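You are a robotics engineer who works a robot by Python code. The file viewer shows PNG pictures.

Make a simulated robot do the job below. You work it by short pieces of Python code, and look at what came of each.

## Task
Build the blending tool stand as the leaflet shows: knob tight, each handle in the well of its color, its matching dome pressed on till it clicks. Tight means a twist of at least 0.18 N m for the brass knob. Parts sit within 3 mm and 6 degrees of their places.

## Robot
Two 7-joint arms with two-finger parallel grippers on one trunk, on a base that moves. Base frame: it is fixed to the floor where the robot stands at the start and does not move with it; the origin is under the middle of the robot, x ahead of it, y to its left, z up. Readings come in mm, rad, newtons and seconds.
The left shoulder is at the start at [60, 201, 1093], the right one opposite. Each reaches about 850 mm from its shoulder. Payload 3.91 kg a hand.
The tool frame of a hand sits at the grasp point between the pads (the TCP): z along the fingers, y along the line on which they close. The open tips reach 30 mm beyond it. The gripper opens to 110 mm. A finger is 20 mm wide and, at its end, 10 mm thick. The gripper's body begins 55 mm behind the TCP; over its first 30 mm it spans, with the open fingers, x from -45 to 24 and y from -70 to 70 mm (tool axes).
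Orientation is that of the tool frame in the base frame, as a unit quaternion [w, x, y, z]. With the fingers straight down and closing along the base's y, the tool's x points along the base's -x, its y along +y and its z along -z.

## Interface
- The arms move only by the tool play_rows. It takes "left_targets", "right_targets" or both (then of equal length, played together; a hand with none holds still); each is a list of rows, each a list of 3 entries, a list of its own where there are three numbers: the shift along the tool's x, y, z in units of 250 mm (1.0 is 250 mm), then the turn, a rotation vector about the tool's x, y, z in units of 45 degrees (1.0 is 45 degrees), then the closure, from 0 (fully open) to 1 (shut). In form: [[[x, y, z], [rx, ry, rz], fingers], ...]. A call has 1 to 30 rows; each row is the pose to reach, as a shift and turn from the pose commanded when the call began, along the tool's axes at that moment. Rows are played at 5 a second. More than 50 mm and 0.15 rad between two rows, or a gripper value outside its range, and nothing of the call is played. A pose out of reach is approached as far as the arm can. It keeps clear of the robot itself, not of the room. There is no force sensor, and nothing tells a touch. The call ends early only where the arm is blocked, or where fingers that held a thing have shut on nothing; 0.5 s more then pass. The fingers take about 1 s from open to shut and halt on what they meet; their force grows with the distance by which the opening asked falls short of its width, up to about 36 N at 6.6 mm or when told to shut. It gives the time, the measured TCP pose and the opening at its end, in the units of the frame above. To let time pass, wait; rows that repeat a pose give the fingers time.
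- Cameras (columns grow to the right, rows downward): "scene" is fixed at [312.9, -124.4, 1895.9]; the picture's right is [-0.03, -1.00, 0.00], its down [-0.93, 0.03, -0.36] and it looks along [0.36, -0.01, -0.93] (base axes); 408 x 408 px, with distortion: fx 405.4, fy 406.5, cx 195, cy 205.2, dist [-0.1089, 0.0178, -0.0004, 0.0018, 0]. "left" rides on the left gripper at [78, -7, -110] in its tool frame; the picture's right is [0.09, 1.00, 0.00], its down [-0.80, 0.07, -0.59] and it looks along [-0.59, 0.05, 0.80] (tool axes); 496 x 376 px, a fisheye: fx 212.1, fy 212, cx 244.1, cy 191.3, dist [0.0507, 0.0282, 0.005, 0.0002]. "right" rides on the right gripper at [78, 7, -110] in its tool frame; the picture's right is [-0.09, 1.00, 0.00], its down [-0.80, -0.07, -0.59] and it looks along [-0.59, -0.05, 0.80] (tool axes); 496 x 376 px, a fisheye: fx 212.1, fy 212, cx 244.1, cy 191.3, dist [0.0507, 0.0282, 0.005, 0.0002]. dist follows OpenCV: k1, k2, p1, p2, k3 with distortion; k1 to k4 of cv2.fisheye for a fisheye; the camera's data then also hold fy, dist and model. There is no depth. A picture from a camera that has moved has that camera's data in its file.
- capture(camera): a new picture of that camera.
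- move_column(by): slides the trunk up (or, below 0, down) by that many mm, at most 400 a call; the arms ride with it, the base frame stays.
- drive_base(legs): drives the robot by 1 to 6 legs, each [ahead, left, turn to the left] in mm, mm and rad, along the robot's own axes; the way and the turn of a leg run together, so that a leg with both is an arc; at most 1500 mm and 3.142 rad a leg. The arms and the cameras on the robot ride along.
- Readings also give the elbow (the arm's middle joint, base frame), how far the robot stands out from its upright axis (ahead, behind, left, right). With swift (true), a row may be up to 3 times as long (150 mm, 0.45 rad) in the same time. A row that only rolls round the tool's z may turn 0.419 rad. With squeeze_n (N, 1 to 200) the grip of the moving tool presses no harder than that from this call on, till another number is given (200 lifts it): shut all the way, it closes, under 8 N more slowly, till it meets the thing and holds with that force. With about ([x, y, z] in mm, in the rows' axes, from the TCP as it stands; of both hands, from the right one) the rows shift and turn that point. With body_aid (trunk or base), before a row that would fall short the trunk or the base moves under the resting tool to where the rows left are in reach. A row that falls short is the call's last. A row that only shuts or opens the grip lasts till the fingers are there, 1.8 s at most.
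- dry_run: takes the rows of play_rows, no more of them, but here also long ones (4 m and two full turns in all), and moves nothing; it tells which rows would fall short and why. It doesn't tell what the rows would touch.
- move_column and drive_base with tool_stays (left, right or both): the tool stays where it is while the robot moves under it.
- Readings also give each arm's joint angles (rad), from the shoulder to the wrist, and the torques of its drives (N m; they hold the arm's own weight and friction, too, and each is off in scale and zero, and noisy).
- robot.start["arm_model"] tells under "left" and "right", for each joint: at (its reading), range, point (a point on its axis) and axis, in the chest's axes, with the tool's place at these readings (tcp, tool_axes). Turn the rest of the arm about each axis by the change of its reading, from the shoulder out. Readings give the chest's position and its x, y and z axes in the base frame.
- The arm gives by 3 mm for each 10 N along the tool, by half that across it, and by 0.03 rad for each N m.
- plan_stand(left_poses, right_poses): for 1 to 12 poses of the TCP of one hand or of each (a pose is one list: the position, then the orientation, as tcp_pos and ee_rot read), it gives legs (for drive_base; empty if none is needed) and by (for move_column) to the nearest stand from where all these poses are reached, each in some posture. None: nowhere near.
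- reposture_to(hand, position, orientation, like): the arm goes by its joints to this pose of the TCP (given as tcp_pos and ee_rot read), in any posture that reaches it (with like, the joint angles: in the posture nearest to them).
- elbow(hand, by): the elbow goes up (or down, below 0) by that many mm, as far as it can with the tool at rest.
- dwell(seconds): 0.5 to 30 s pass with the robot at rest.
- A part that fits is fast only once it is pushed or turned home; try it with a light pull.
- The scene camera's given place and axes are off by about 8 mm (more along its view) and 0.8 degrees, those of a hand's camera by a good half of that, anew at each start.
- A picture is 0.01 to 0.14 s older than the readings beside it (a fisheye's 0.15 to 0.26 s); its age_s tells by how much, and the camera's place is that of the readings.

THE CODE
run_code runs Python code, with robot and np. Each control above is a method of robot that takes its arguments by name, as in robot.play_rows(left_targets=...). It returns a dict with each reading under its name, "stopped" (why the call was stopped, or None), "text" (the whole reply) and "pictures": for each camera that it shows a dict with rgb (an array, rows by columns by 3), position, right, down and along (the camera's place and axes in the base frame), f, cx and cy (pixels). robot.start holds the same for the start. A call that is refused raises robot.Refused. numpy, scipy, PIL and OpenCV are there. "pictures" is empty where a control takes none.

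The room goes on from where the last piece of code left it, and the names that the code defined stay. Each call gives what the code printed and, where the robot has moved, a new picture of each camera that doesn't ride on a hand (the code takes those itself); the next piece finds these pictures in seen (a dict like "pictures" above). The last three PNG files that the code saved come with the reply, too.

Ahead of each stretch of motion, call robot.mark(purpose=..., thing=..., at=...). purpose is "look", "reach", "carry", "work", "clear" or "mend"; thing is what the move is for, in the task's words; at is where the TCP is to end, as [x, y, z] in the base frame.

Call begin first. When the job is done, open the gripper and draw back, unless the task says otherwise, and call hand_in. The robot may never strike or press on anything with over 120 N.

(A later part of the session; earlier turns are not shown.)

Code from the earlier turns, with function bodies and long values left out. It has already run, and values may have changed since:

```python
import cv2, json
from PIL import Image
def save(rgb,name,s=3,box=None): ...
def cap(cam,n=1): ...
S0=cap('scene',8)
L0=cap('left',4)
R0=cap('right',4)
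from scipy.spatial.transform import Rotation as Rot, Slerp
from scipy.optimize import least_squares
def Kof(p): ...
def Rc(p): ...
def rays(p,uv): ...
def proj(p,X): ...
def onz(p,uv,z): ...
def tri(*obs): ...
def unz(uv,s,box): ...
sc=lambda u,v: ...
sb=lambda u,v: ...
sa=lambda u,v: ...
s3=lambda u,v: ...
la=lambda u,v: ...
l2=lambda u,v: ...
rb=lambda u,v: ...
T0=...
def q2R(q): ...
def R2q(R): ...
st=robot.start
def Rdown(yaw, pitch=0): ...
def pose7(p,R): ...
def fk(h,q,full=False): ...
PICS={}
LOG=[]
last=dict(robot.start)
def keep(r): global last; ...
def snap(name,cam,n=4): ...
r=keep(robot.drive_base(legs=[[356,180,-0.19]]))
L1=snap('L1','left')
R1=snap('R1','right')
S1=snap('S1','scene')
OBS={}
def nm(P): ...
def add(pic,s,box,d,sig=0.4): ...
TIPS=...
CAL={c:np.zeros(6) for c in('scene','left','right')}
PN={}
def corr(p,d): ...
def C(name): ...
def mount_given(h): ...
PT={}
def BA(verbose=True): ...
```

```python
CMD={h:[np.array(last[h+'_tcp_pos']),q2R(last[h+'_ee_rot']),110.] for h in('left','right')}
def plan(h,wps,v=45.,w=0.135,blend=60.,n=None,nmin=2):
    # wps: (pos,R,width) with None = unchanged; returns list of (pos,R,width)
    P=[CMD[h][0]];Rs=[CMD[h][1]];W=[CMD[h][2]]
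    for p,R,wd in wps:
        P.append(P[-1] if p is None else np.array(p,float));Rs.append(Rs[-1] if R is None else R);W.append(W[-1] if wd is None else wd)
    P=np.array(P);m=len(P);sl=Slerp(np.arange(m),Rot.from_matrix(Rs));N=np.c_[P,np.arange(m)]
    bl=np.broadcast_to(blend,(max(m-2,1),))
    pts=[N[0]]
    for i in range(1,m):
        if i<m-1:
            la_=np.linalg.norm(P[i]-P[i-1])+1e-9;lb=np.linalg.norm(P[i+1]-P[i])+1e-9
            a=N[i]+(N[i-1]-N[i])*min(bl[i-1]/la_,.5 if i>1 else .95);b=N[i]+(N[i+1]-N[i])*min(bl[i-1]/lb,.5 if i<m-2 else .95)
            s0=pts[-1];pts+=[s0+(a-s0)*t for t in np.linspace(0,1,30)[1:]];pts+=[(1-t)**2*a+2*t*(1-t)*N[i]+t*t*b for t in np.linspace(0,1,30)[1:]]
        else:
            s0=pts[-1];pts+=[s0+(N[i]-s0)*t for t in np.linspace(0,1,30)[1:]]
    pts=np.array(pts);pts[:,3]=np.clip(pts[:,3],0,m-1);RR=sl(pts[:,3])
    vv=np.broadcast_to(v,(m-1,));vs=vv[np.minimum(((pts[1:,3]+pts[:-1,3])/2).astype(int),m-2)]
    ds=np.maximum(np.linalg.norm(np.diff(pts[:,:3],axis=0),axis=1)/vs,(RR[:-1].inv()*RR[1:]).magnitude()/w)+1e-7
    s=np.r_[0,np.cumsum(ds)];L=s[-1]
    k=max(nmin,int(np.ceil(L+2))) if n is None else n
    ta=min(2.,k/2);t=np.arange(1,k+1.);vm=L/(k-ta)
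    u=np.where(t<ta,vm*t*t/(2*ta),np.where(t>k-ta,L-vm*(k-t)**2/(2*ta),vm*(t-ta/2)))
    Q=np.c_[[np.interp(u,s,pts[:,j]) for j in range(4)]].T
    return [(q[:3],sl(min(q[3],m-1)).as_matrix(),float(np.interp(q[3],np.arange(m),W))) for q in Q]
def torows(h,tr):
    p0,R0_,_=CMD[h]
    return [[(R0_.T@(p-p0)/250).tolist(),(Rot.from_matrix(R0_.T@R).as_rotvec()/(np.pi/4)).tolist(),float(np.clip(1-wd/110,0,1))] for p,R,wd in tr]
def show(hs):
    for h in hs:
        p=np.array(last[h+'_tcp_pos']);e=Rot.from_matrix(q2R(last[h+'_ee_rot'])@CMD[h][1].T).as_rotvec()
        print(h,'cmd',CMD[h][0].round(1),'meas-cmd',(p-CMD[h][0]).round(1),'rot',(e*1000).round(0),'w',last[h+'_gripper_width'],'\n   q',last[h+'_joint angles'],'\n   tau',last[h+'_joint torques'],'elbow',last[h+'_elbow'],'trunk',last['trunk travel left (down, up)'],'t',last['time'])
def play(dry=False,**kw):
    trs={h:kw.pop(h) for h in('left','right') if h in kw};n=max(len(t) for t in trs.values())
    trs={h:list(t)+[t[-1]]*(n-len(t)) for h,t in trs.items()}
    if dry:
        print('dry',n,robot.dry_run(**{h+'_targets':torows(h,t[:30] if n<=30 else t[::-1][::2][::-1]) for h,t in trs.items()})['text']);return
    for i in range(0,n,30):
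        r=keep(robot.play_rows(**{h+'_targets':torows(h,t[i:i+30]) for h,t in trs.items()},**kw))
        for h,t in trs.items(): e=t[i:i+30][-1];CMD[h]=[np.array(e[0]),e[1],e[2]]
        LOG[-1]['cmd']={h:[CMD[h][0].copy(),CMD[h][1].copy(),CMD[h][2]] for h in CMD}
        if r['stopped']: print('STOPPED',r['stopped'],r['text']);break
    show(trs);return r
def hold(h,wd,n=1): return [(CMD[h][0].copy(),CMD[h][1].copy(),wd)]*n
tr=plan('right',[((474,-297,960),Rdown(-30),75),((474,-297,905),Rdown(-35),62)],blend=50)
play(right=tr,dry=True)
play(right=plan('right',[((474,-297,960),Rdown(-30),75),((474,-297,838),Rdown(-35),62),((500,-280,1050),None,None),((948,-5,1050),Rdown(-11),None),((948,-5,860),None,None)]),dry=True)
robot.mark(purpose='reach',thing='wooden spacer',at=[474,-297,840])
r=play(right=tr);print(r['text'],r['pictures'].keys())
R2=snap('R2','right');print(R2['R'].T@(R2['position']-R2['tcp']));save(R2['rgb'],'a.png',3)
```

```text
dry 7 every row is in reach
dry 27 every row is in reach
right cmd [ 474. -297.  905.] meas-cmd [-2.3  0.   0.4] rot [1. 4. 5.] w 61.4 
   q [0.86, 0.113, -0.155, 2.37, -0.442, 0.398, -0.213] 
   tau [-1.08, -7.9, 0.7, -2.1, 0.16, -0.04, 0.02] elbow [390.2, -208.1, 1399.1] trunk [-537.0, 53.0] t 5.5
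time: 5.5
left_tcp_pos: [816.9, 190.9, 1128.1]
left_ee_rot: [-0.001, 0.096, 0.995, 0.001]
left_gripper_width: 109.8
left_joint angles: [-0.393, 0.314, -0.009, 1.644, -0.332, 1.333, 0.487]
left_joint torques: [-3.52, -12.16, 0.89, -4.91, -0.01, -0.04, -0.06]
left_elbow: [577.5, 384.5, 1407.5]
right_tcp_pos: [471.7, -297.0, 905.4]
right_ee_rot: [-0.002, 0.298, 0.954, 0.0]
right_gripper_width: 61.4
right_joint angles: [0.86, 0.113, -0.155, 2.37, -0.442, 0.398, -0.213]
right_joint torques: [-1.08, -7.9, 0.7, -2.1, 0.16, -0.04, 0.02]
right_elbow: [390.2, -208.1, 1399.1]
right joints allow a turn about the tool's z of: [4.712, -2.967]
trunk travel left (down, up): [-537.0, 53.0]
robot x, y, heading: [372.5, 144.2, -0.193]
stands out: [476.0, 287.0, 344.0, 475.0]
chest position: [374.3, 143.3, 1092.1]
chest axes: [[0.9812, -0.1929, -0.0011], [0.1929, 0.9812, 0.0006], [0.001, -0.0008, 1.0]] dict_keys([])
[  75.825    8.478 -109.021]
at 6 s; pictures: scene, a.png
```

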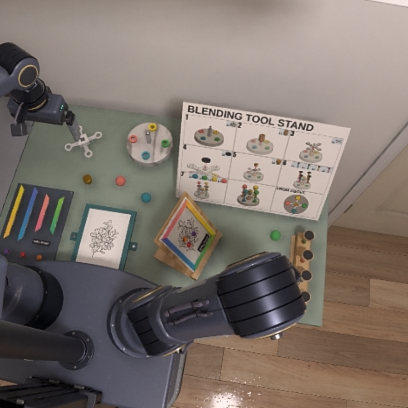

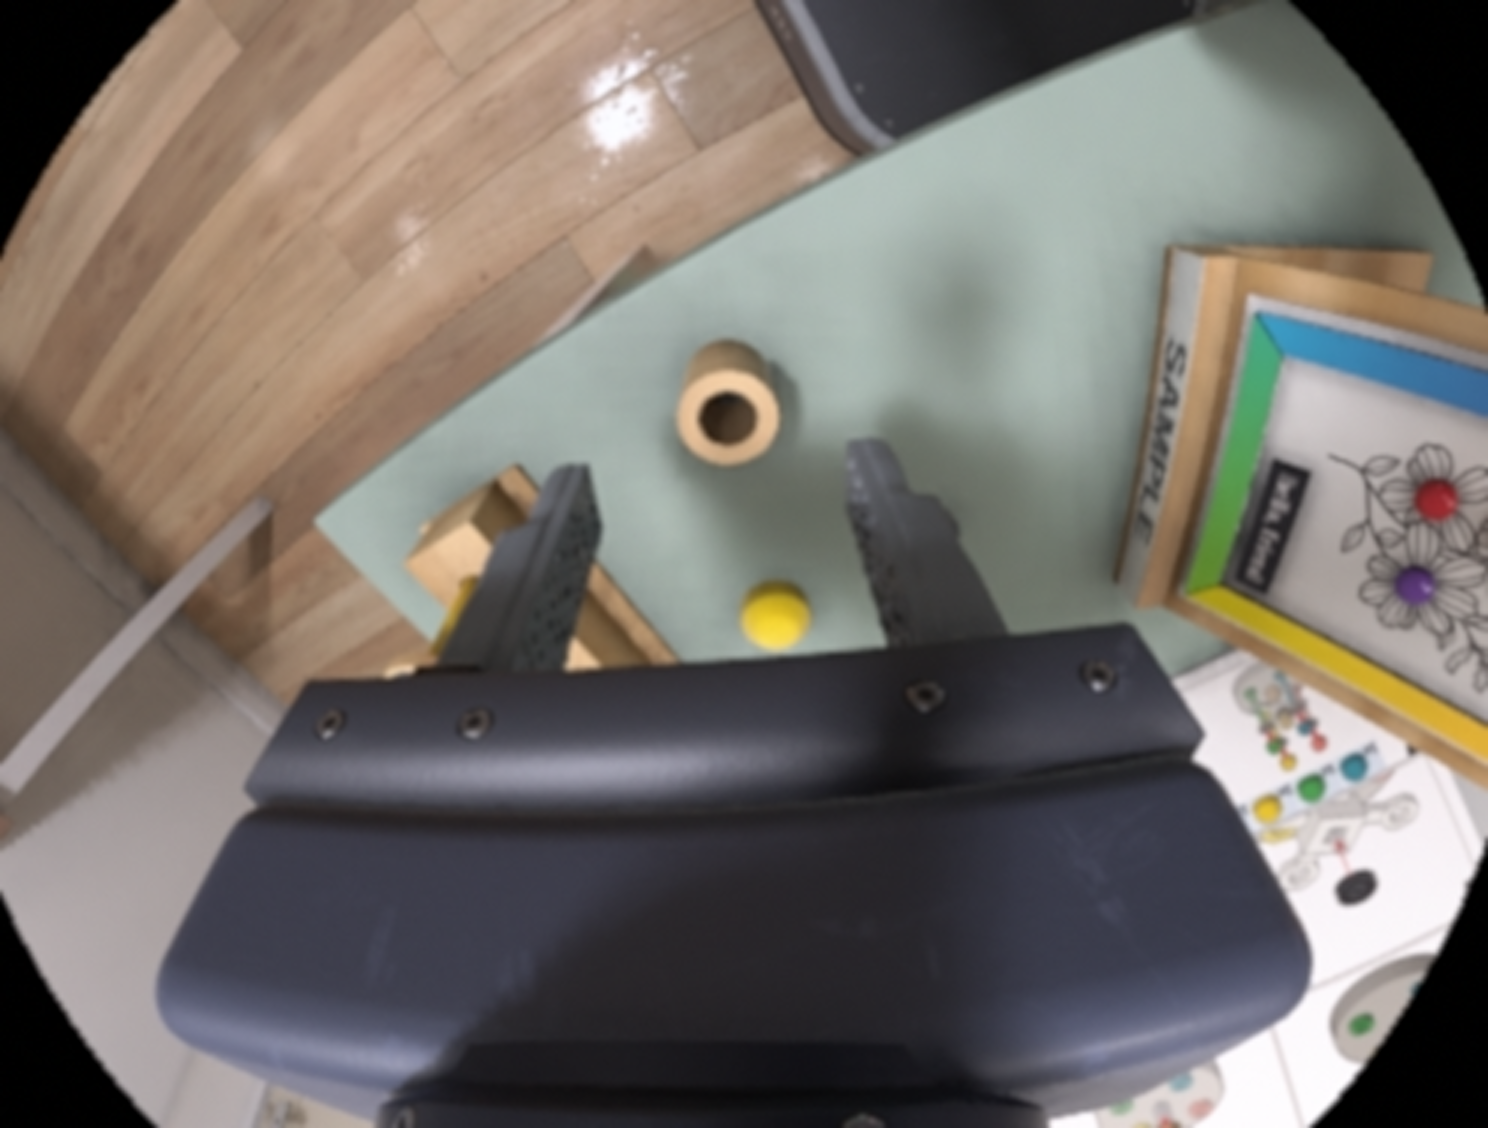

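```python
from scipy.ndimage import map_coordinates, spline_filter
def lin(p):
    if 'lin' not in p: p['lin']=[spline_filter((p['rgbf'][...,c]/255.)**1.0,3) for c in range(3)]
    return p['lin']
def samp(p,uv):
    L=lin(p);sh=uv.shape[:-1];uv=uv.reshape(-1,2)
    return np.stack([map_coordinates(l,[uv[:,1],uv[:,0]],order=3,prefilter=False,mode='nearest') for l in L],-1).reshape(*sh,3)
def edges(p,uv,nrm,k=2.,sign=0,wt=None):
    t=np.arange(-k,k+.01,.1);S=samp(p,uv[:,None,:]+nrm[:,None,:]*t[None,:,None]);G=np.gradient(S,axis=1)*10
    if wt is not None: g=G@np.array(wt,float)
    elif sign: g=sign*G.mean(-1)
    else: g=np.linalg.norm(G,axis=-1)
    i=g.argmax(1);ok=(i>0)&(i<len(t)-1);gm=g.max(1)
    w=np.clip(g-0.7*gm[:,None],0,None)*(np.abs(t[None]-t[i][:,None])<1.5);off=(w*t).sum(1)/(w.sum(1)+1e-12)
    return uv+nrm*off[:,None],ok&(gm>0.008),gm
def circ(c,r,a,B=np.eye(3)): return np.array(c)+r*(np.cos(a)[:,None]*B[:,0]+np.sin(a)[:,None]*B[:,1])
def fitcirc(name,c,r,k=2.,sign=0,wt=None,arcs=None,fixr=False,cam=None,it=4,mask=None):
    # horizontal circle in the frame of cam (default: world); returns centre, radius, rms px, edge pts
    p=PICS[name];lin(p);q=C(name) if cam is None else cam;c=np.array(c,float)
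    a=np.radians(np.arange(0,360,5.)) if arcs is None else np.radians(np.concatenate([np.arange(x,y,4.) for x,y in arcs]))
    for j in range(it):
        uv=proj(q,circ(c,r,a));tg=proj(q,circ(c,r,a+.01))-uv;n=np.c_[tg[:,1],-tg[:,0]];n/=np.linalg.norm(n,axis=1)[:,None]
        n*=np.sign(((uv-proj(q,c))*n).sum(1))[:,None]
        e,ok,g=edges(p,uv,n,k if j<2 else min(k,2),sign,wt)
        if mask is not None: ok&=mask(uv)
        f=lambda x:((proj(q,circ([x[0],x[1],c[2]],r if fixr else x[2],a))-e)*n).sum(1)[ok]
        s=least_squares(f,[c[0],c[1],r],loss='soft_l1',f_scale=.2);c[:2]=s.x[:2];r=r if fixr else s.x[2]
    return c,r,np.sqrt((s.fun**2).mean()),e[ok]
def addc(key,name,r,uv=None,z=None,sig=.15,**kw):
    q=C(name);z=PT[key][2] if z is None else z
    if uv is None and name in OBS.get(key,{}): uv=OBS[key][name][0]
    c=PT[key] if uv is None else onz(q,uv,z)
    c,r2,rms,e=fitcirc(name,c,r,**kw);OBS.setdefault(key,{})[name]=(proj(q,c)[0],sig)
    print(key,name,c.round(1),'r',round(r2,2),'rms',round(rms,2),len(e))
def view(name,fn,box=None,s=6,pts=(),cam=None,uvs=(),gam=1.):
    p=PICS[name];q=C(name) if cam is None else cam;H,W=p['rgb'].shape[:2]
    if box is None: box=(0,0,W,H)
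    a=(255*(p['rgbf'][box[1]:box[3],box[0]:box[2]]/255)**gam);im=np.clip(cv2.resize(a.astype(np.float32),None,fx=s,fy=s,interpolation=cv2.INTER_CUBIC),0,255).astype(np.uint8)
    cols=[(255,0,0),(0,255,255),(255,0,255),(0,255,0),(255,255,0),(0,0,255)]
    for i,uv in enumerate([proj(q,X) for X in pts]+[np.array(u).reshape(-1,2) for u in uvs]):
        for u in (uv-box[:2]+.5)*s-.5:
            if np.abs(u).max()<5000: cv2.circle(im,(int(round(u[0]*8)),int(round(u[1]*8))),12,cols[i%6],-1,cv2.LINE_AA,3)
    Image.fromarray(im).save(fn)
A72=np.radians(np.arange(0,360,7.5))
for k in('yh','bh','rh','gh'):
    for n_ in list(OBS[k]): addc(k,n_,14,sign=1,k=1.5)
add('R2',3,(0,0),dict(spacer=(728,417),ydome=(776,615,.8),corner=(314,519,.8),redpin=(1437,498,.6),purpin=(1415,586,.6),fw=(1356,887),f7g=(1312,788),f1g=(1361,1024)),.4)
for n_ in OBS['spacer']: addc('spacer',n_,9,sign=1)
addc('spacer','R2',16,sign=-1)
BA()
```

```text
yh S0 [ 464.  -409.5  889. ] r 12.49 rms 0.09 72
yh L0 [ 464.7 -410.6  889. ] r 12.1 rms 0.14 72
yh R0 [ 465.5 -409.4  889. ] r 12.42 rms 0.17 72
yh R1 [ 464.3 -409.4  889. ] r 12.83 rms 0.09 72
bh S0 [ 517.7 -419.4  888.8] r 12.5 rms 0.16 72
bh L0 [ 518.  -420.8  888.8] r 12.08 rms 0.12 72
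bh R1 [ 517.4 -419.3  888.8] r 12.82 rms 0.09 72
rh S0 [ 570.8 -429.1  889.1] r 12.83 rms 0.11 72
rh L0 [ 571.6 -430.7  889.1] r 12.21 rms 0.1 72
rh R1 [ 570.8 -429.1  889.1] r 12.73 rms 0.1 72
gh S0 [ 623.9 -439.2  888.4] r 12.56 rms 0.11 72
gh L0 [ 625.4 -442.1  888.4] r 12.49 rms 0.14 72
gh R1 [ 624.1 -439.1  888.4] r 12.53 rms 0.12 72
spacer S0 [ 474.1 -297.2  832.8] r 8.53 rms 0.09 72
spacer L0 [ 474.6 -297.5  832.8] r 8.16 rms 0.09 72
spacer R1 [ 474.2 -297.1  832.8] r 8.29 rms 0.08 72
spacer R2 [ 472.3 -294.8  832.8] r 8.69 rms 0.09 72
spacer R2 [ 472.3 -294.8  832.8] r 15.25 rms 0.11 72
L0 rms 0.19 []
L1 rms 0.12 []
R0 rms 0.2 []
R1 rms 0.15 []
R2 rms 0.27 []
S0 rms 0.14 []
scene [ -2.7  -5.5  -4.2   5.9   1.8 -11.7] sd [3.7 3.6 3.9 3.2 3.4 2.4]
left [ 2.1  0.6 -0.9  6.9  0.9  6.1] sd [2.2 2.3 3.3 3.1 3.3 2.7]
right [5.1 0.1 5.6 2.5 6.9 3.7] sd [1.9 2.3 2.9 2.6 3.1 2.6]
spacer [ 476.5 -292.2  831.1]; washer [ 576.2 -270.2  797.5]; ydome [ 567.1 -341.9  802.1]; gdome [ 654.5 -363.5  800.3]; yh [ 466.7 -404.8  887.3]; bh [ 519.8 -414.6  887.3]; rh [ 573.1 -424.3  887.5]; gh [ 625.9 -434.1  887.7]; yhb [ 465.4 -405.1  831.9]; corner [ 401.1 -468.2  793.2]; bdome [777.4   8.5 800. ]; leafBR [ 696.8 -491.7  799.7]; leafTR [ 846.4 -521.8 1058. ]; redpin [ 605.2 -117.3  890.4]; orpin [ 614.2 -107.2  911.8]; purpin [ 633.2 -130.4  895.2]; easelL [590.4 -34.6 978.6]; tab1 [629.4  40.  798.5]; tab2 [661.8 214.  796.3]; orange2 [596.5 303.4 812.3]; cross [972.3 212.3 812.4]; knob [834.4 184.4 815.9]; rdome [833.1  86.8 800.4]; wr [962.5  50.5 825.8]; wb [904.6  10.2 824.8]; c1 [1020.1  232.7  798.8]; c2 [994.1 166.5 799.5]; c3 [928.7 192.6 798.7]; c4 [954.4 258.7 797.7]; rivet [797.2 233.  799.9]; stud [951.3  -0.1 881.2]; leafBL [777.5 -79.7 800.9]; leafTL [ 926.2 -107.  1059.7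]; fy [ 744.1 -424.1  860.9]; fr [ 737.  -397.7  840.1]; fg [ 728.2 -445.5  839.4]; fb [ 720.3 -419.   819.2]; fw [ 833.1 -166.4  923.6]; f1b [ 868.  -157.5  979.4]; f1g [ 862.  -194.4  982.9]; f7g [ 803.9 -163.   873.6]; easelT [ 716.9 -111.1  979.9];
at 6 s; pictures: none, as the robot has not moved
```

```python
def fingerpts(w):
    z=np.arange(-40,30.1,2);out=[]
    for s in(-1,1):
        for x in(-10,10): out+=[[x,s*w/2,zz] for zz in z]
        out+=[[x,s*w/2,30] for x in np.arange(-10,10.1,2)]+[[10,s*(w/2+y),30] for y in np.arange(0,10.1,2)]
    return np.array(out)
m=corr(mount_given('right'),CAL['right']);print(m['position'])
view('R2','a.png',(135,105,350,235),7,[fingerpts(61.4)],cam=m,gam=.7)
view('R1','b.png',(100,135,380,235),5,[fingerpts(110)],cam=m,gam=.7)
m=corr(mount_given('left'),CAL['left']);print(m['position'])
view('L1','c.png',(100,135,390,235),5,[fingerpts(110)],cam=m,gam=.7)
```

```text
[  71.876   11.811 -104.872]
[  80.901   -3.823 -111.632]
at 6 s; pictures: a.png, b.png, c.png
```

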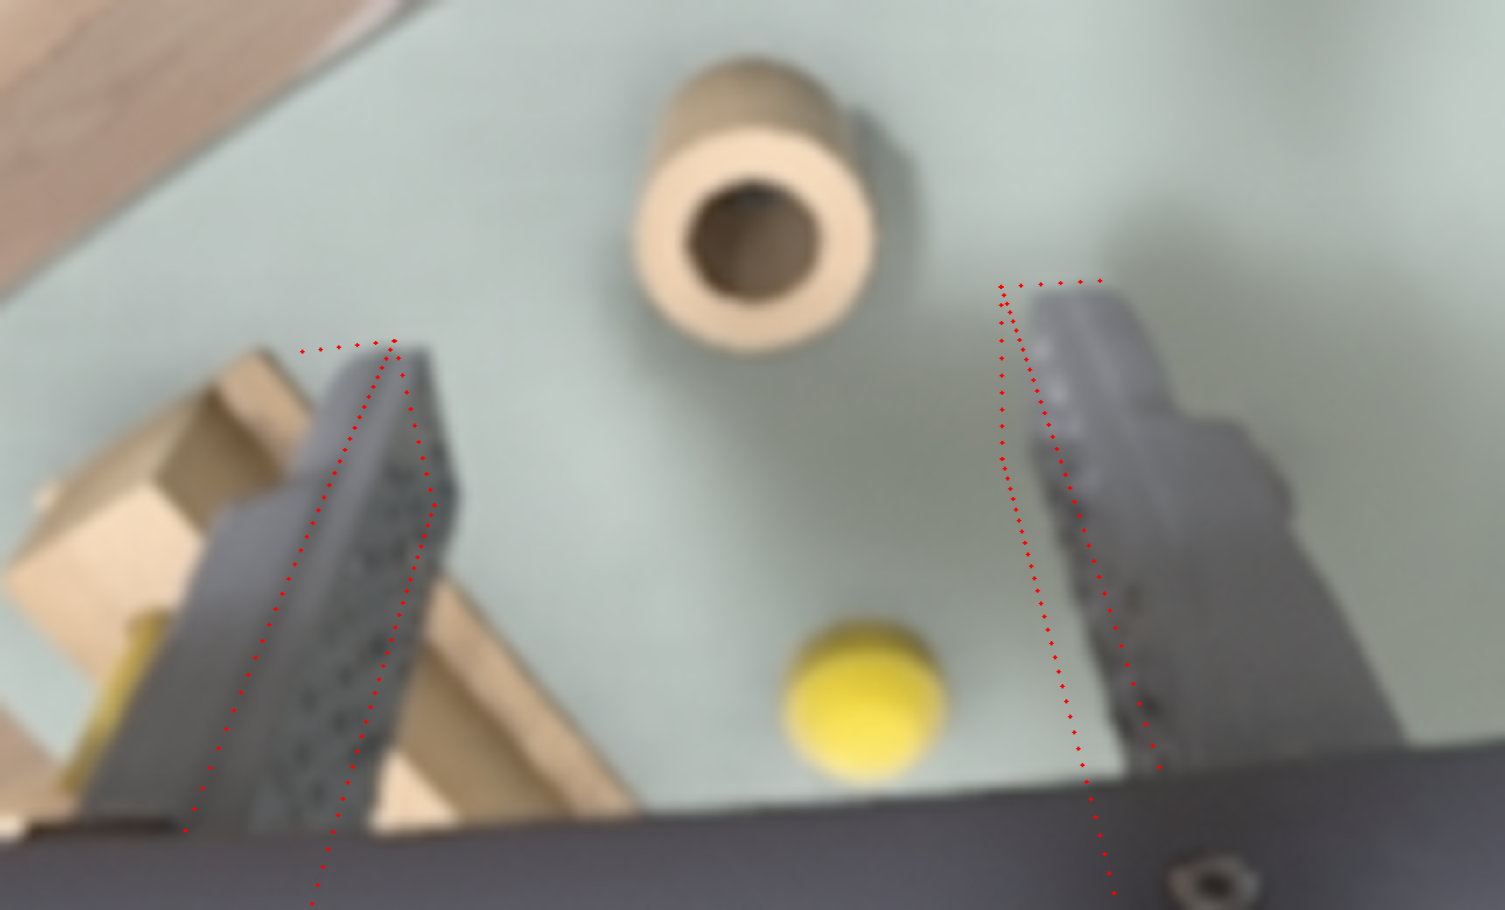

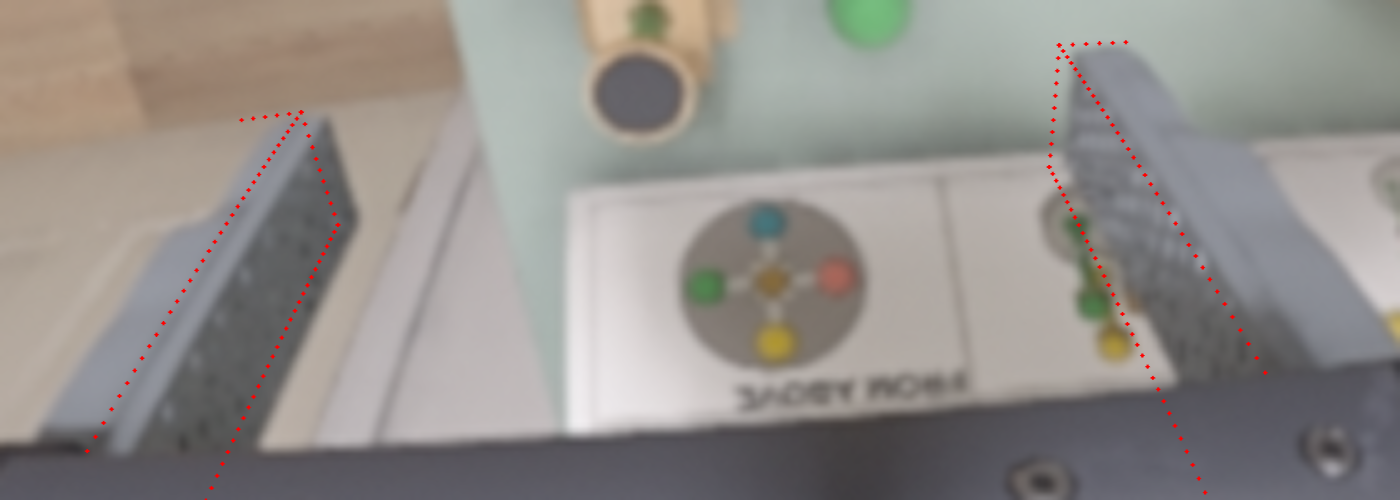

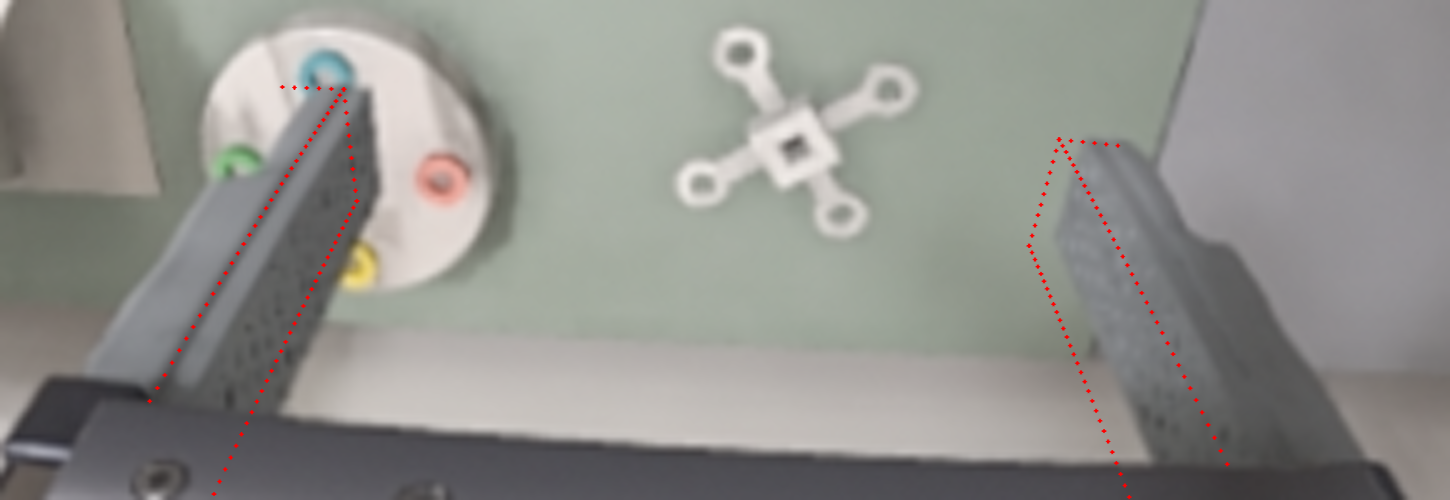

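```python
FE={}
def linefit(p,q,X,d,k=2.,**kw):
    uv=proj(q,X);tg=proj(q,X+np.array(d)*.1)-uv;n=np.c_[tg[:,1],-tg[:,0]];n/=np.linalg.norm(n,axis=1)[:,None]
    e,ok,g=edges(p,uv,n,k,**kw);return e,n,ok,g
def finger_edges(name,off=(0,0,0),k=2.,w=None,zs=(-8,26)):
    p=PICS[name];h=p['cam'];m=corr(mount_given(h),CAL[h]);w=p['w'] if w is None else w;out=[]
    for s in(-1,1):
        for ty,X,d in((0,[[-9.5,s*w/2,z] for z in np.arange(zs[0],zs[1],3.)],(0,0,1)),(1,[[x,s*w/2,30] for x in np.arange(-6,7.1,2)],(1,0,0)),(2,[[9.5,s*(w/2+y),30] for y in np.arange(1.5,5.1,1)],(0,1,0))):
            X=np.array(X);e,n,ok,g=linefit(p,m,X+off,d,k)
            inside=proj(m,np.array([0,s*(w/2+4),15])+off)[0] if ty else proj(m,X+off+[0,s*2,0]);n*=np.sign(((e-inside)*n).sum(1))[:,None]
            ok&=g>0.03
            out+=[np.r_[X[i],e[i],n[i],ty] for i in np.where(ok)[0]]
    FE[name]=np.array(out);return len(out)
FB=np.zeros(4)
def BA(verbose=True,ps=.8,pr=1.5):
    names=[k for k,v in OBS.items() if len(v)>1];pics=sorted({p for k in names for p in OBS[k]});hp=[p for p in pics if PICS[p]['cam']!='scene']
    for k in names:
        if k not in PT: PT[k]=tri(*[(C(p),o[0]) for p,o in OBS[k].items()])[0]
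    cams=['scene','left','right'];sc_=np.array([1,1,1,1e-3,1e-3,1e-3]);MG={h:mount_given(h) for h in cams[1:]};o=22;o2=o+6*len(hp)
    x0=np.r_[np.concatenate([CAL[c]/sc_ for c in cams]),FB,np.concatenate([PN.get(p,np.zeros(6))/sc_ for p in hp]),np.concatenate([PT[k] for k in names])]
    idx={p:[i for i,k in enumerate(names) if p in OBS[k]] for p in pics}
    UV={p:np.array([OBS[names[i]][p][0] for i in idx[p]]) for p in pics};SG={p:np.array([OBS[names[i]][p][1] for i in idx[p]]) for p in pics}
    FF={h:np.concatenate([E for p,E in FE.items() if PICS[p]['cam']==h]) for h in cams[1:]}
    def f(x,det=False):
        cal={c:x[6*i:6*i+6]*sc_ for i,c in enumerate(cams)};fb=x[18:22];pn={p:x[o+6*i:o+6+6*i]*sc_ for i,p in enumerate(hp)};X=x[o2:].reshape(-1,3)
        res=[x[:6]/[6,6,10,10,10,10],x[6:18]/np.tile([3.5,3.5,5,6,6,6],2),fb/[.6,.4,.15,.15],x[o:o2]/np.tile([ps]*3+[pr]*3,len(hp))]
        for p in pics:
            q=corr(PICS[p],cal[PICS[p]['cam']]+pn.get(p,0));ii=idx[p]
            e=proj(q,X[ii])-UV[p];s=SG[p]
            res.append((e/s[:,None]).ravel())
            if det: print(p,'rms',np.sqrt((e**2).mean()).round(2),(pn[p]/sc_).round(1) if p in pn else '',[(names[i],e[j].round(1)) for j,i in enumerate(ii) if np.abs(e[j]).max()>2*s[j]])
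        for h,E in FF.items():
            m=corr(MG[h],cal[h]);Xf=E[:,:3].copy();Xf[E[:,7]==0,0]+=fb[0];Xf[E[:,7]==2,0]+=fb[1]
            e=((proj(m,Xf)-E[:,3:5])*E[:,5:7]).sum(1)+fb[2 if h=='left' else 3];res.append(e/.4)
            if det: print('fingers',h,len(e),np.sqrt((e**2).mean()).round(2))
        if det: return cal,pn,X
        return np.concatenate(res)
    s=least_squares(f,x0,loss='soft_l1',f_scale=1.5,max_nfev=15);cal,pn,X=f(s.x,True)
    sd=np.sqrt(np.diag(np.linalg.inv(s.jac.T@s.jac)));FB[:]=s.x[18:22]
    CAL.update(cal);PN.update(pn)
    for i,k in enumerate(names): PT[k]=X[i]
    for i,c in enumerate(cams): print(c,(CAL[c]/sc_).round(1),'sd',sd[6*i:6*i+6].round(1))
    print('FB',FB,[M(h)['position'] for h in cams[1:]])
    if verbose:
        for k in (names if verbose is True else verbose): print(k,PT[k].round(1),end='; ')
        print()
def M(h): return corr(mount_given(h),CAL[h])
print(finger_edges('R2',(0,2.9,0)),finger_edges('R1',(0,3,0)),finger_edges('R0',(0,3,0)),finger_edges('L1',(0,4,0)),finger_edges('L0',(0,4,0)))
BA(False)
for n_ in list(FE): finger_edges(n_)
BA()
view('R2','a.png',(135,105,350,235),7,[fingerpts(61.4)],cam=M('right'),gam=.7,uvs=[FE['R2'][:,3:5]])
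```

```text
40 41 45 43 45
L0 rms 0.22 [ 2.4 -0.4 -0.1  0.6  1.2 -0.1] []
L1 rms 0.12 [ 2.8 -0.2 -0.3  0.2  1.1  0.6] []
R0 rms 0.2 [ 1.8 -0.6  0.1  0.4  0.5  0.6] []
R1 rms 0.16 [ 2.6 -0.4  1.4  0.3  1.1 -1. ] []
R2 rms 0.28 [ 2.4 -0.1  2.5  0.2 -0.  -0.9] []
S0 rms 0.15  []
fingers left 88 0.3
fingers right 126 0.36
scene [ -2.4  -5.5  -5.    5.9   2.  -11.6] sd [2.9 3.4 2.1 3.3 2.5 1.3]
left [-2.3  1.5 -1.6  7.3  1.9  6.9] sd [0.4 0.6 0.4 3.  2.3 0.9]
right [2.1 0.9 3.2 3.2 6.  4.6] sd [0.3 0.5 0.4 2.6 1.9 0.9]
FB [-0.242  0.086 -0.091 -0.195] [array([  80.151,   -8.175, -112.717]), array([  72.98 ,    8.842, -107.313])]
L0 rms 0.2 [ 0.5 -0.1 -0.1  0.4  0.3  0.2] []
L1 rms 0.12 [-0.2 -0.  -0.7 -0.1 -0.8  0.5] []
R0 rms 0.18 [ 0.6 -0.3 -0.2  0.4  0.7  0.8] []
R1 rms 0.15 [ 0.1 -0.3  0.1  0.2  0.2 -0.9] []
R2 rms 0.27 [-0.1  1.4  2.  -0.5 -0.5 -0.7] []
S0 rms 0.14  []
fingers left 89 0.23
fingers right 129 0.38
scene [-1.2 -5.2 -5.   5.8  4.  -9.6] sd [2.6 3.4 1.4 3.2 2.4 1.3]
left [-1.7  1.7 -1.8  7.5 -1.8  7.5] sd [0.4 0.6 0.5 2.9 2.  0.9]
right [2.2 1.1 2.4 3.  5.1 6.2] sd [0.3 0.5 0.5 2.5 1.9 0.9]
FB [-0.369  0.107 -0.228 -0.471] [array([  80.217,   -7.559, -112.992]), array([  73.268,    9.04 , -108.107])]
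spacer [ 474.9 -295.   834.4]; washer [ 574.4 -273.4  800.9]; ydome [ 565.1 -344.9  805.4]; gdome [ 652.2 -366.7  803.9]; yh [ 464.8 -407.4  890.4]; bh [ 517.8 -417.3  890.4]; rh [ 571.  -427.2  890.6]; gh [ 623.7 -437.1  890.7]; yhb [ 463.5 -407.8  835.1]; corner [ 399.  -470.6  796.4]; bdome [776.    4.  802.7]; leafBR [ 694.2 -494.9  803. ]; leafTR [ 843.6 -525.2 1060.5]; redpin [ 603.8 -120.9  893.5]; orpin [ 612.7 -110.8  914.9]; purpin [ 631.6 -134.   898.3]; easelL [589.1 -38.3 981.8]; tab1 [628.4  35.8 801.4]; tab2 [661.2 209.3 798.9]; orange2 [595.6 297.9 816.5]; cross [970.7 206.8 815.4]; knob [833.4 179.4 818.5]; rdome [831.8  82.  803.2]; wr [960.6  45.5 828.8]; wb [902.7   5.4 827.9]; c1 [1018.3  226.9  801.9]; c2 [992.3 161.  802.6]; c3 [927.2 187.2 801.9]; c4 [953.  253.  800.9]; rivet [796.5 228.  802.3]; stud [949.3  -4.9 884.2]; leafBL [775.7 -83.9 804.1]; leafTL [ 924.2 -111.2 1062.2]; fy [ 741.6 -427.4  864. ]; fr [ 734.6 -401.   843.3]; fg [ 725.6 -448.8  842.6]; fb [ 717.8 -422.3  822.4]; fw [ 831.  -170.5  926.5]; f1b [ 866.  -161.5  982.2]; f1g [ 859.9 -198.5  985.6]; f7g [ 801.9 -167.1  876.6]; easelT [ 715.3 -114.9  982.7];
at 6 s; pictures: a.png
```

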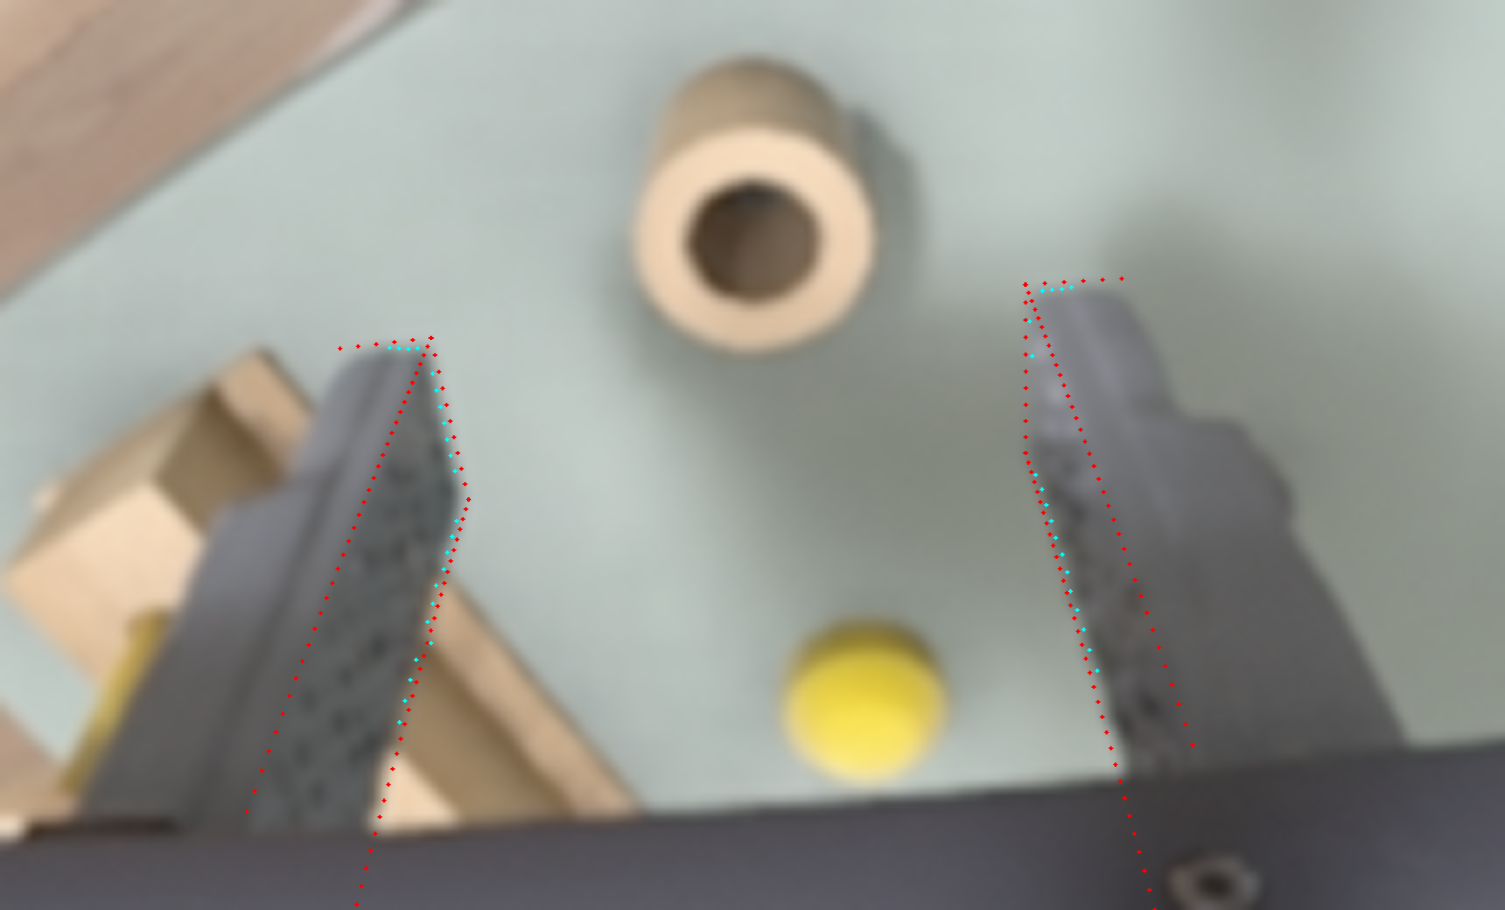

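```python
def toolpose(name):
    q=C(name);m=M(PICS[name]['cam']);R=Rc(q)@Rc(m).T;return q['position']-R@m['position'],R
def report(name):
    p=PICS[name];t,R=toolpose(name)
    print(name,'est',t.round(1),'est-read',(t-p['tcp']).round(1),(Rot.from_matrix(R@p['R'].T).as_rotvec()*1e3).round(0),*(('est-cmd',(t-p['cmd'][0]).round(1),(Rot.from_matrix(R@p['cmd'][1].T).as_rotvec()*1e3).round(0)) if 'cmd' in p else ()))
    return t-p['cmd'][0] if 'cmd' in p else None
for n_ in('R0','R1','L0','L1'): report(n_)
d=report('R2')
tgt=np.r_[PT['spacer'][:2],843]
robot.mark(purpose='reach',thing='wooden spacer',at=tgt.round().tolist())
tr=plan('right',[(tgt-d,None,48)],v=30);tr+=[(tr[-1][0],tr[-1][1],0)]
r=play(right=tr,squeeze_n=20)
R3=snap('R3','right');print(R3['R'].T@(R3['position']-R3['tcp']));save(R3['rgb'],'a.png',3)
```

```text
R0 est [ 305.9 -499.6 1045.7] est-read [ 0.  -0.9  0.1] [ 0. -1. -0.]
R1 est [ 576.4 -403.7 1046.2] est-read [-0.5  0.1 -0.1] [-1.  2.  1.]
L0 est [ 426.3  131.  1129.3] est-read [ 0.1  0.2 -0.3] [1. 0. 1.]
L1 est [ 816.5  190.9 1129. ] est-read [-0.7  0.1  0.9] [-1.  0. -2.]
R2 est [ 474.3 -297.2  904.3] est-read [ 2.6 -0.2 -1.1] [ 1. -1. -0.] est-cmd [ 0.3 -0.2 -0.7] [2. 3. 5.]
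right cmd [ 474.5 -294.8  843.7] meas-cmd [-2.7  0.4  1.4] rot [ 1. -4.  3.] w 28.2 
   q [0.815, 0.365, -0.271, 2.372, -0.579, 0.129, -0.077] 
   tau [-2.24, -8.72, 0.01, -0.33, 0.09, 0.07, 0.09] elbow [439.6, -267.2, 1361.9] trunk [-537.0, 53.0] t 8.6
[  74.635    7.646 -108.818]
at 9 s; pictures: scene, a.png
```

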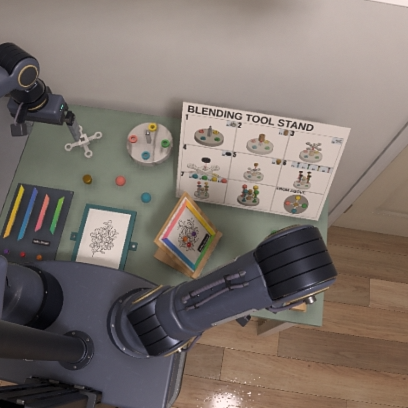

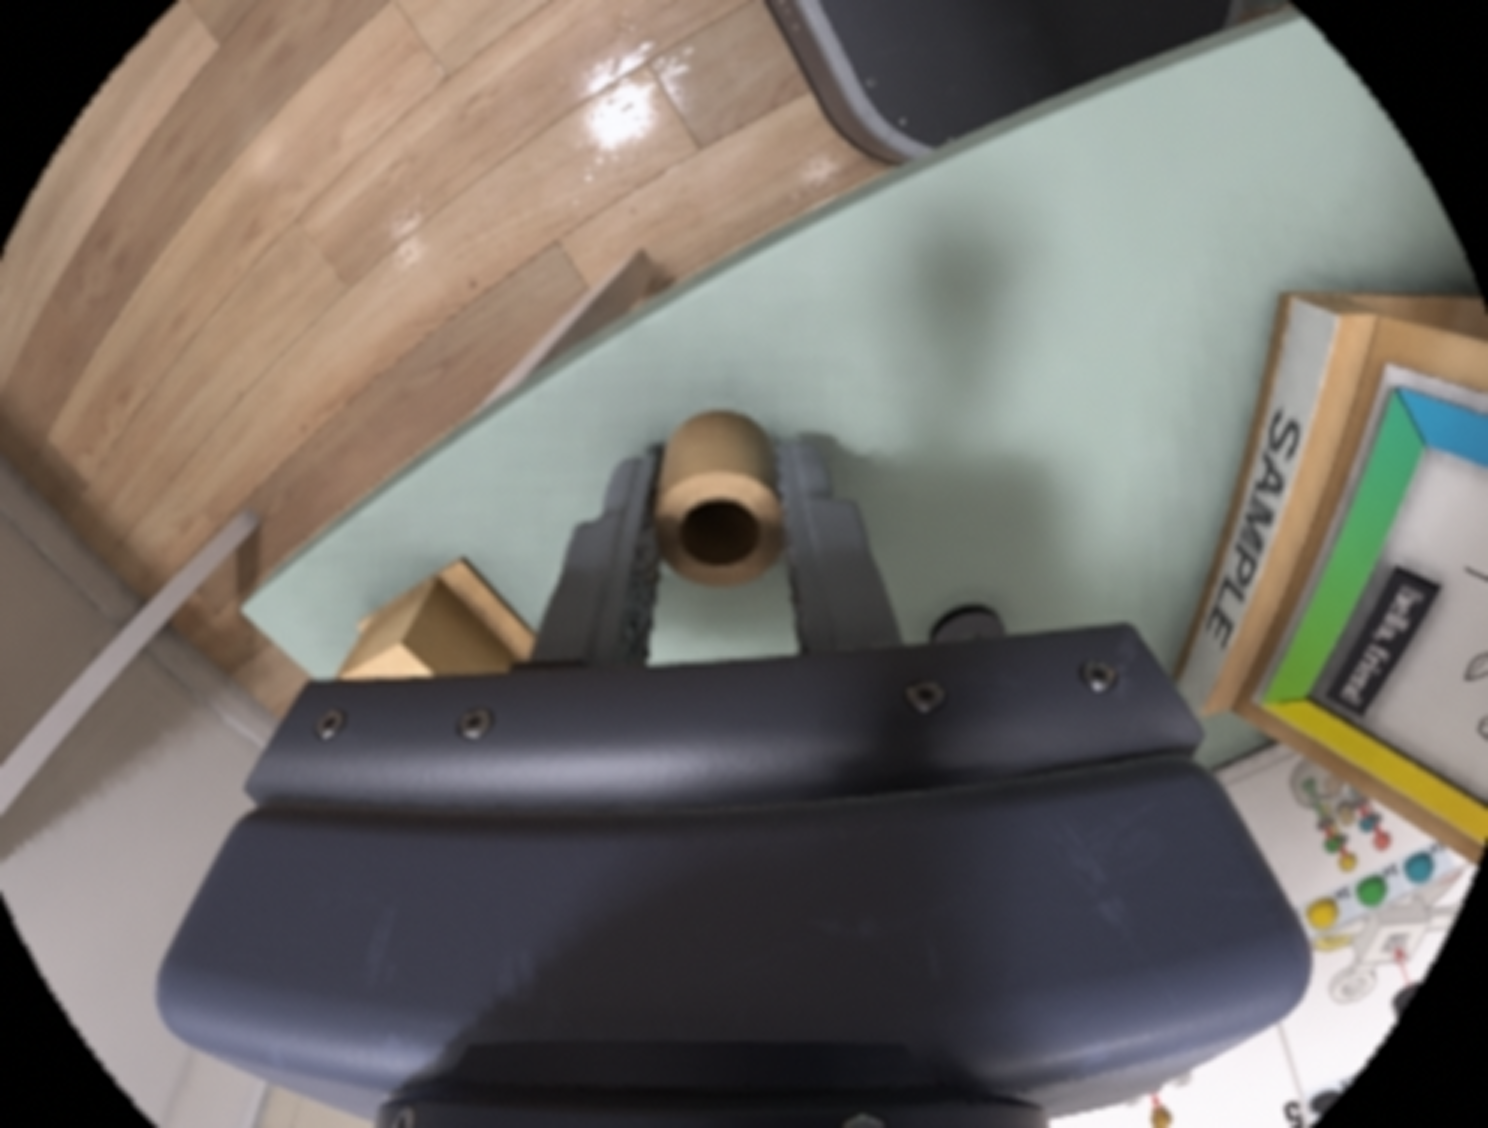

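```python
m=M('right')
for z in(8,9,10):
    print(fitcirc('R3',(0,0,z),9,sign=1,cam=m,k=3)[:3],fitcirc('R3',(0,0,z+38),15,cam=m,k=3,arcs=[(-70,70)],fixr=True)[:3])
robot.mark(purpose='carry',thing='wooden spacer',at=[949,-5,868])
p0=CMD['right'][0]
tr=plan('right',[(p0+[0,0,110],None,None),((660,-185,1055),Rdown(-25),None),((870,-35,1050),Rdown(-12),None)],blend=70)
play(right=tr,dry=True)
r=play(right=tr)
R4=snap('R4','right');S2=snap('S2','scene');L2=snap('L2','left');print(R4['R'].T@(R4['position']-R4['tcp']));save(R4['rgb'],'a.png',3);save(L2['rgb'],'b.png',3)
```

```text
(array([-0.593,  0.321,  8.   ]), np.float64(8.558004712896865), np.float64(0.1153957489134128)) (array([-2.244, -0.108, 46.   ]), 15, np.float64(0.1365577695774401))
(array([-1.228,  0.244,  9.   ]), np.float64(8.631798947812317), np.float64(0.11539566337247278)) (array([-2.618, -0.167, 47.   ]), 15, np.float64(0.1262185762631173))
(array([-1.862,  0.168, 10.   ]), np.float64(8.705593242877212), np.float64(0.11539561016522834)) (array([-2.992, -0.221, 48.   ]), 15, np.float64(0.12312258118537822))
dry 16 every row is in reach
right cmd [ 870.  -35. 1050.] meas-cmd [-1.9  1.7  2.1] rot [-2.  2. -3.] w 27.9 
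   q [-0.059, 0.738, 0.487, 1.379, -0.656, 1.328, 0.721] 
   tau [-5.26, -14.0, 3.99, -4.92, 0.1, -0.06, 0.12] elbow [602.6, -181.0, 1333.3] trunk [-537.0, 53.0] t 12.2
[  75.353    6.257 -108.48 ]
at 12 s; pictures: scene, a.png, b.png
```

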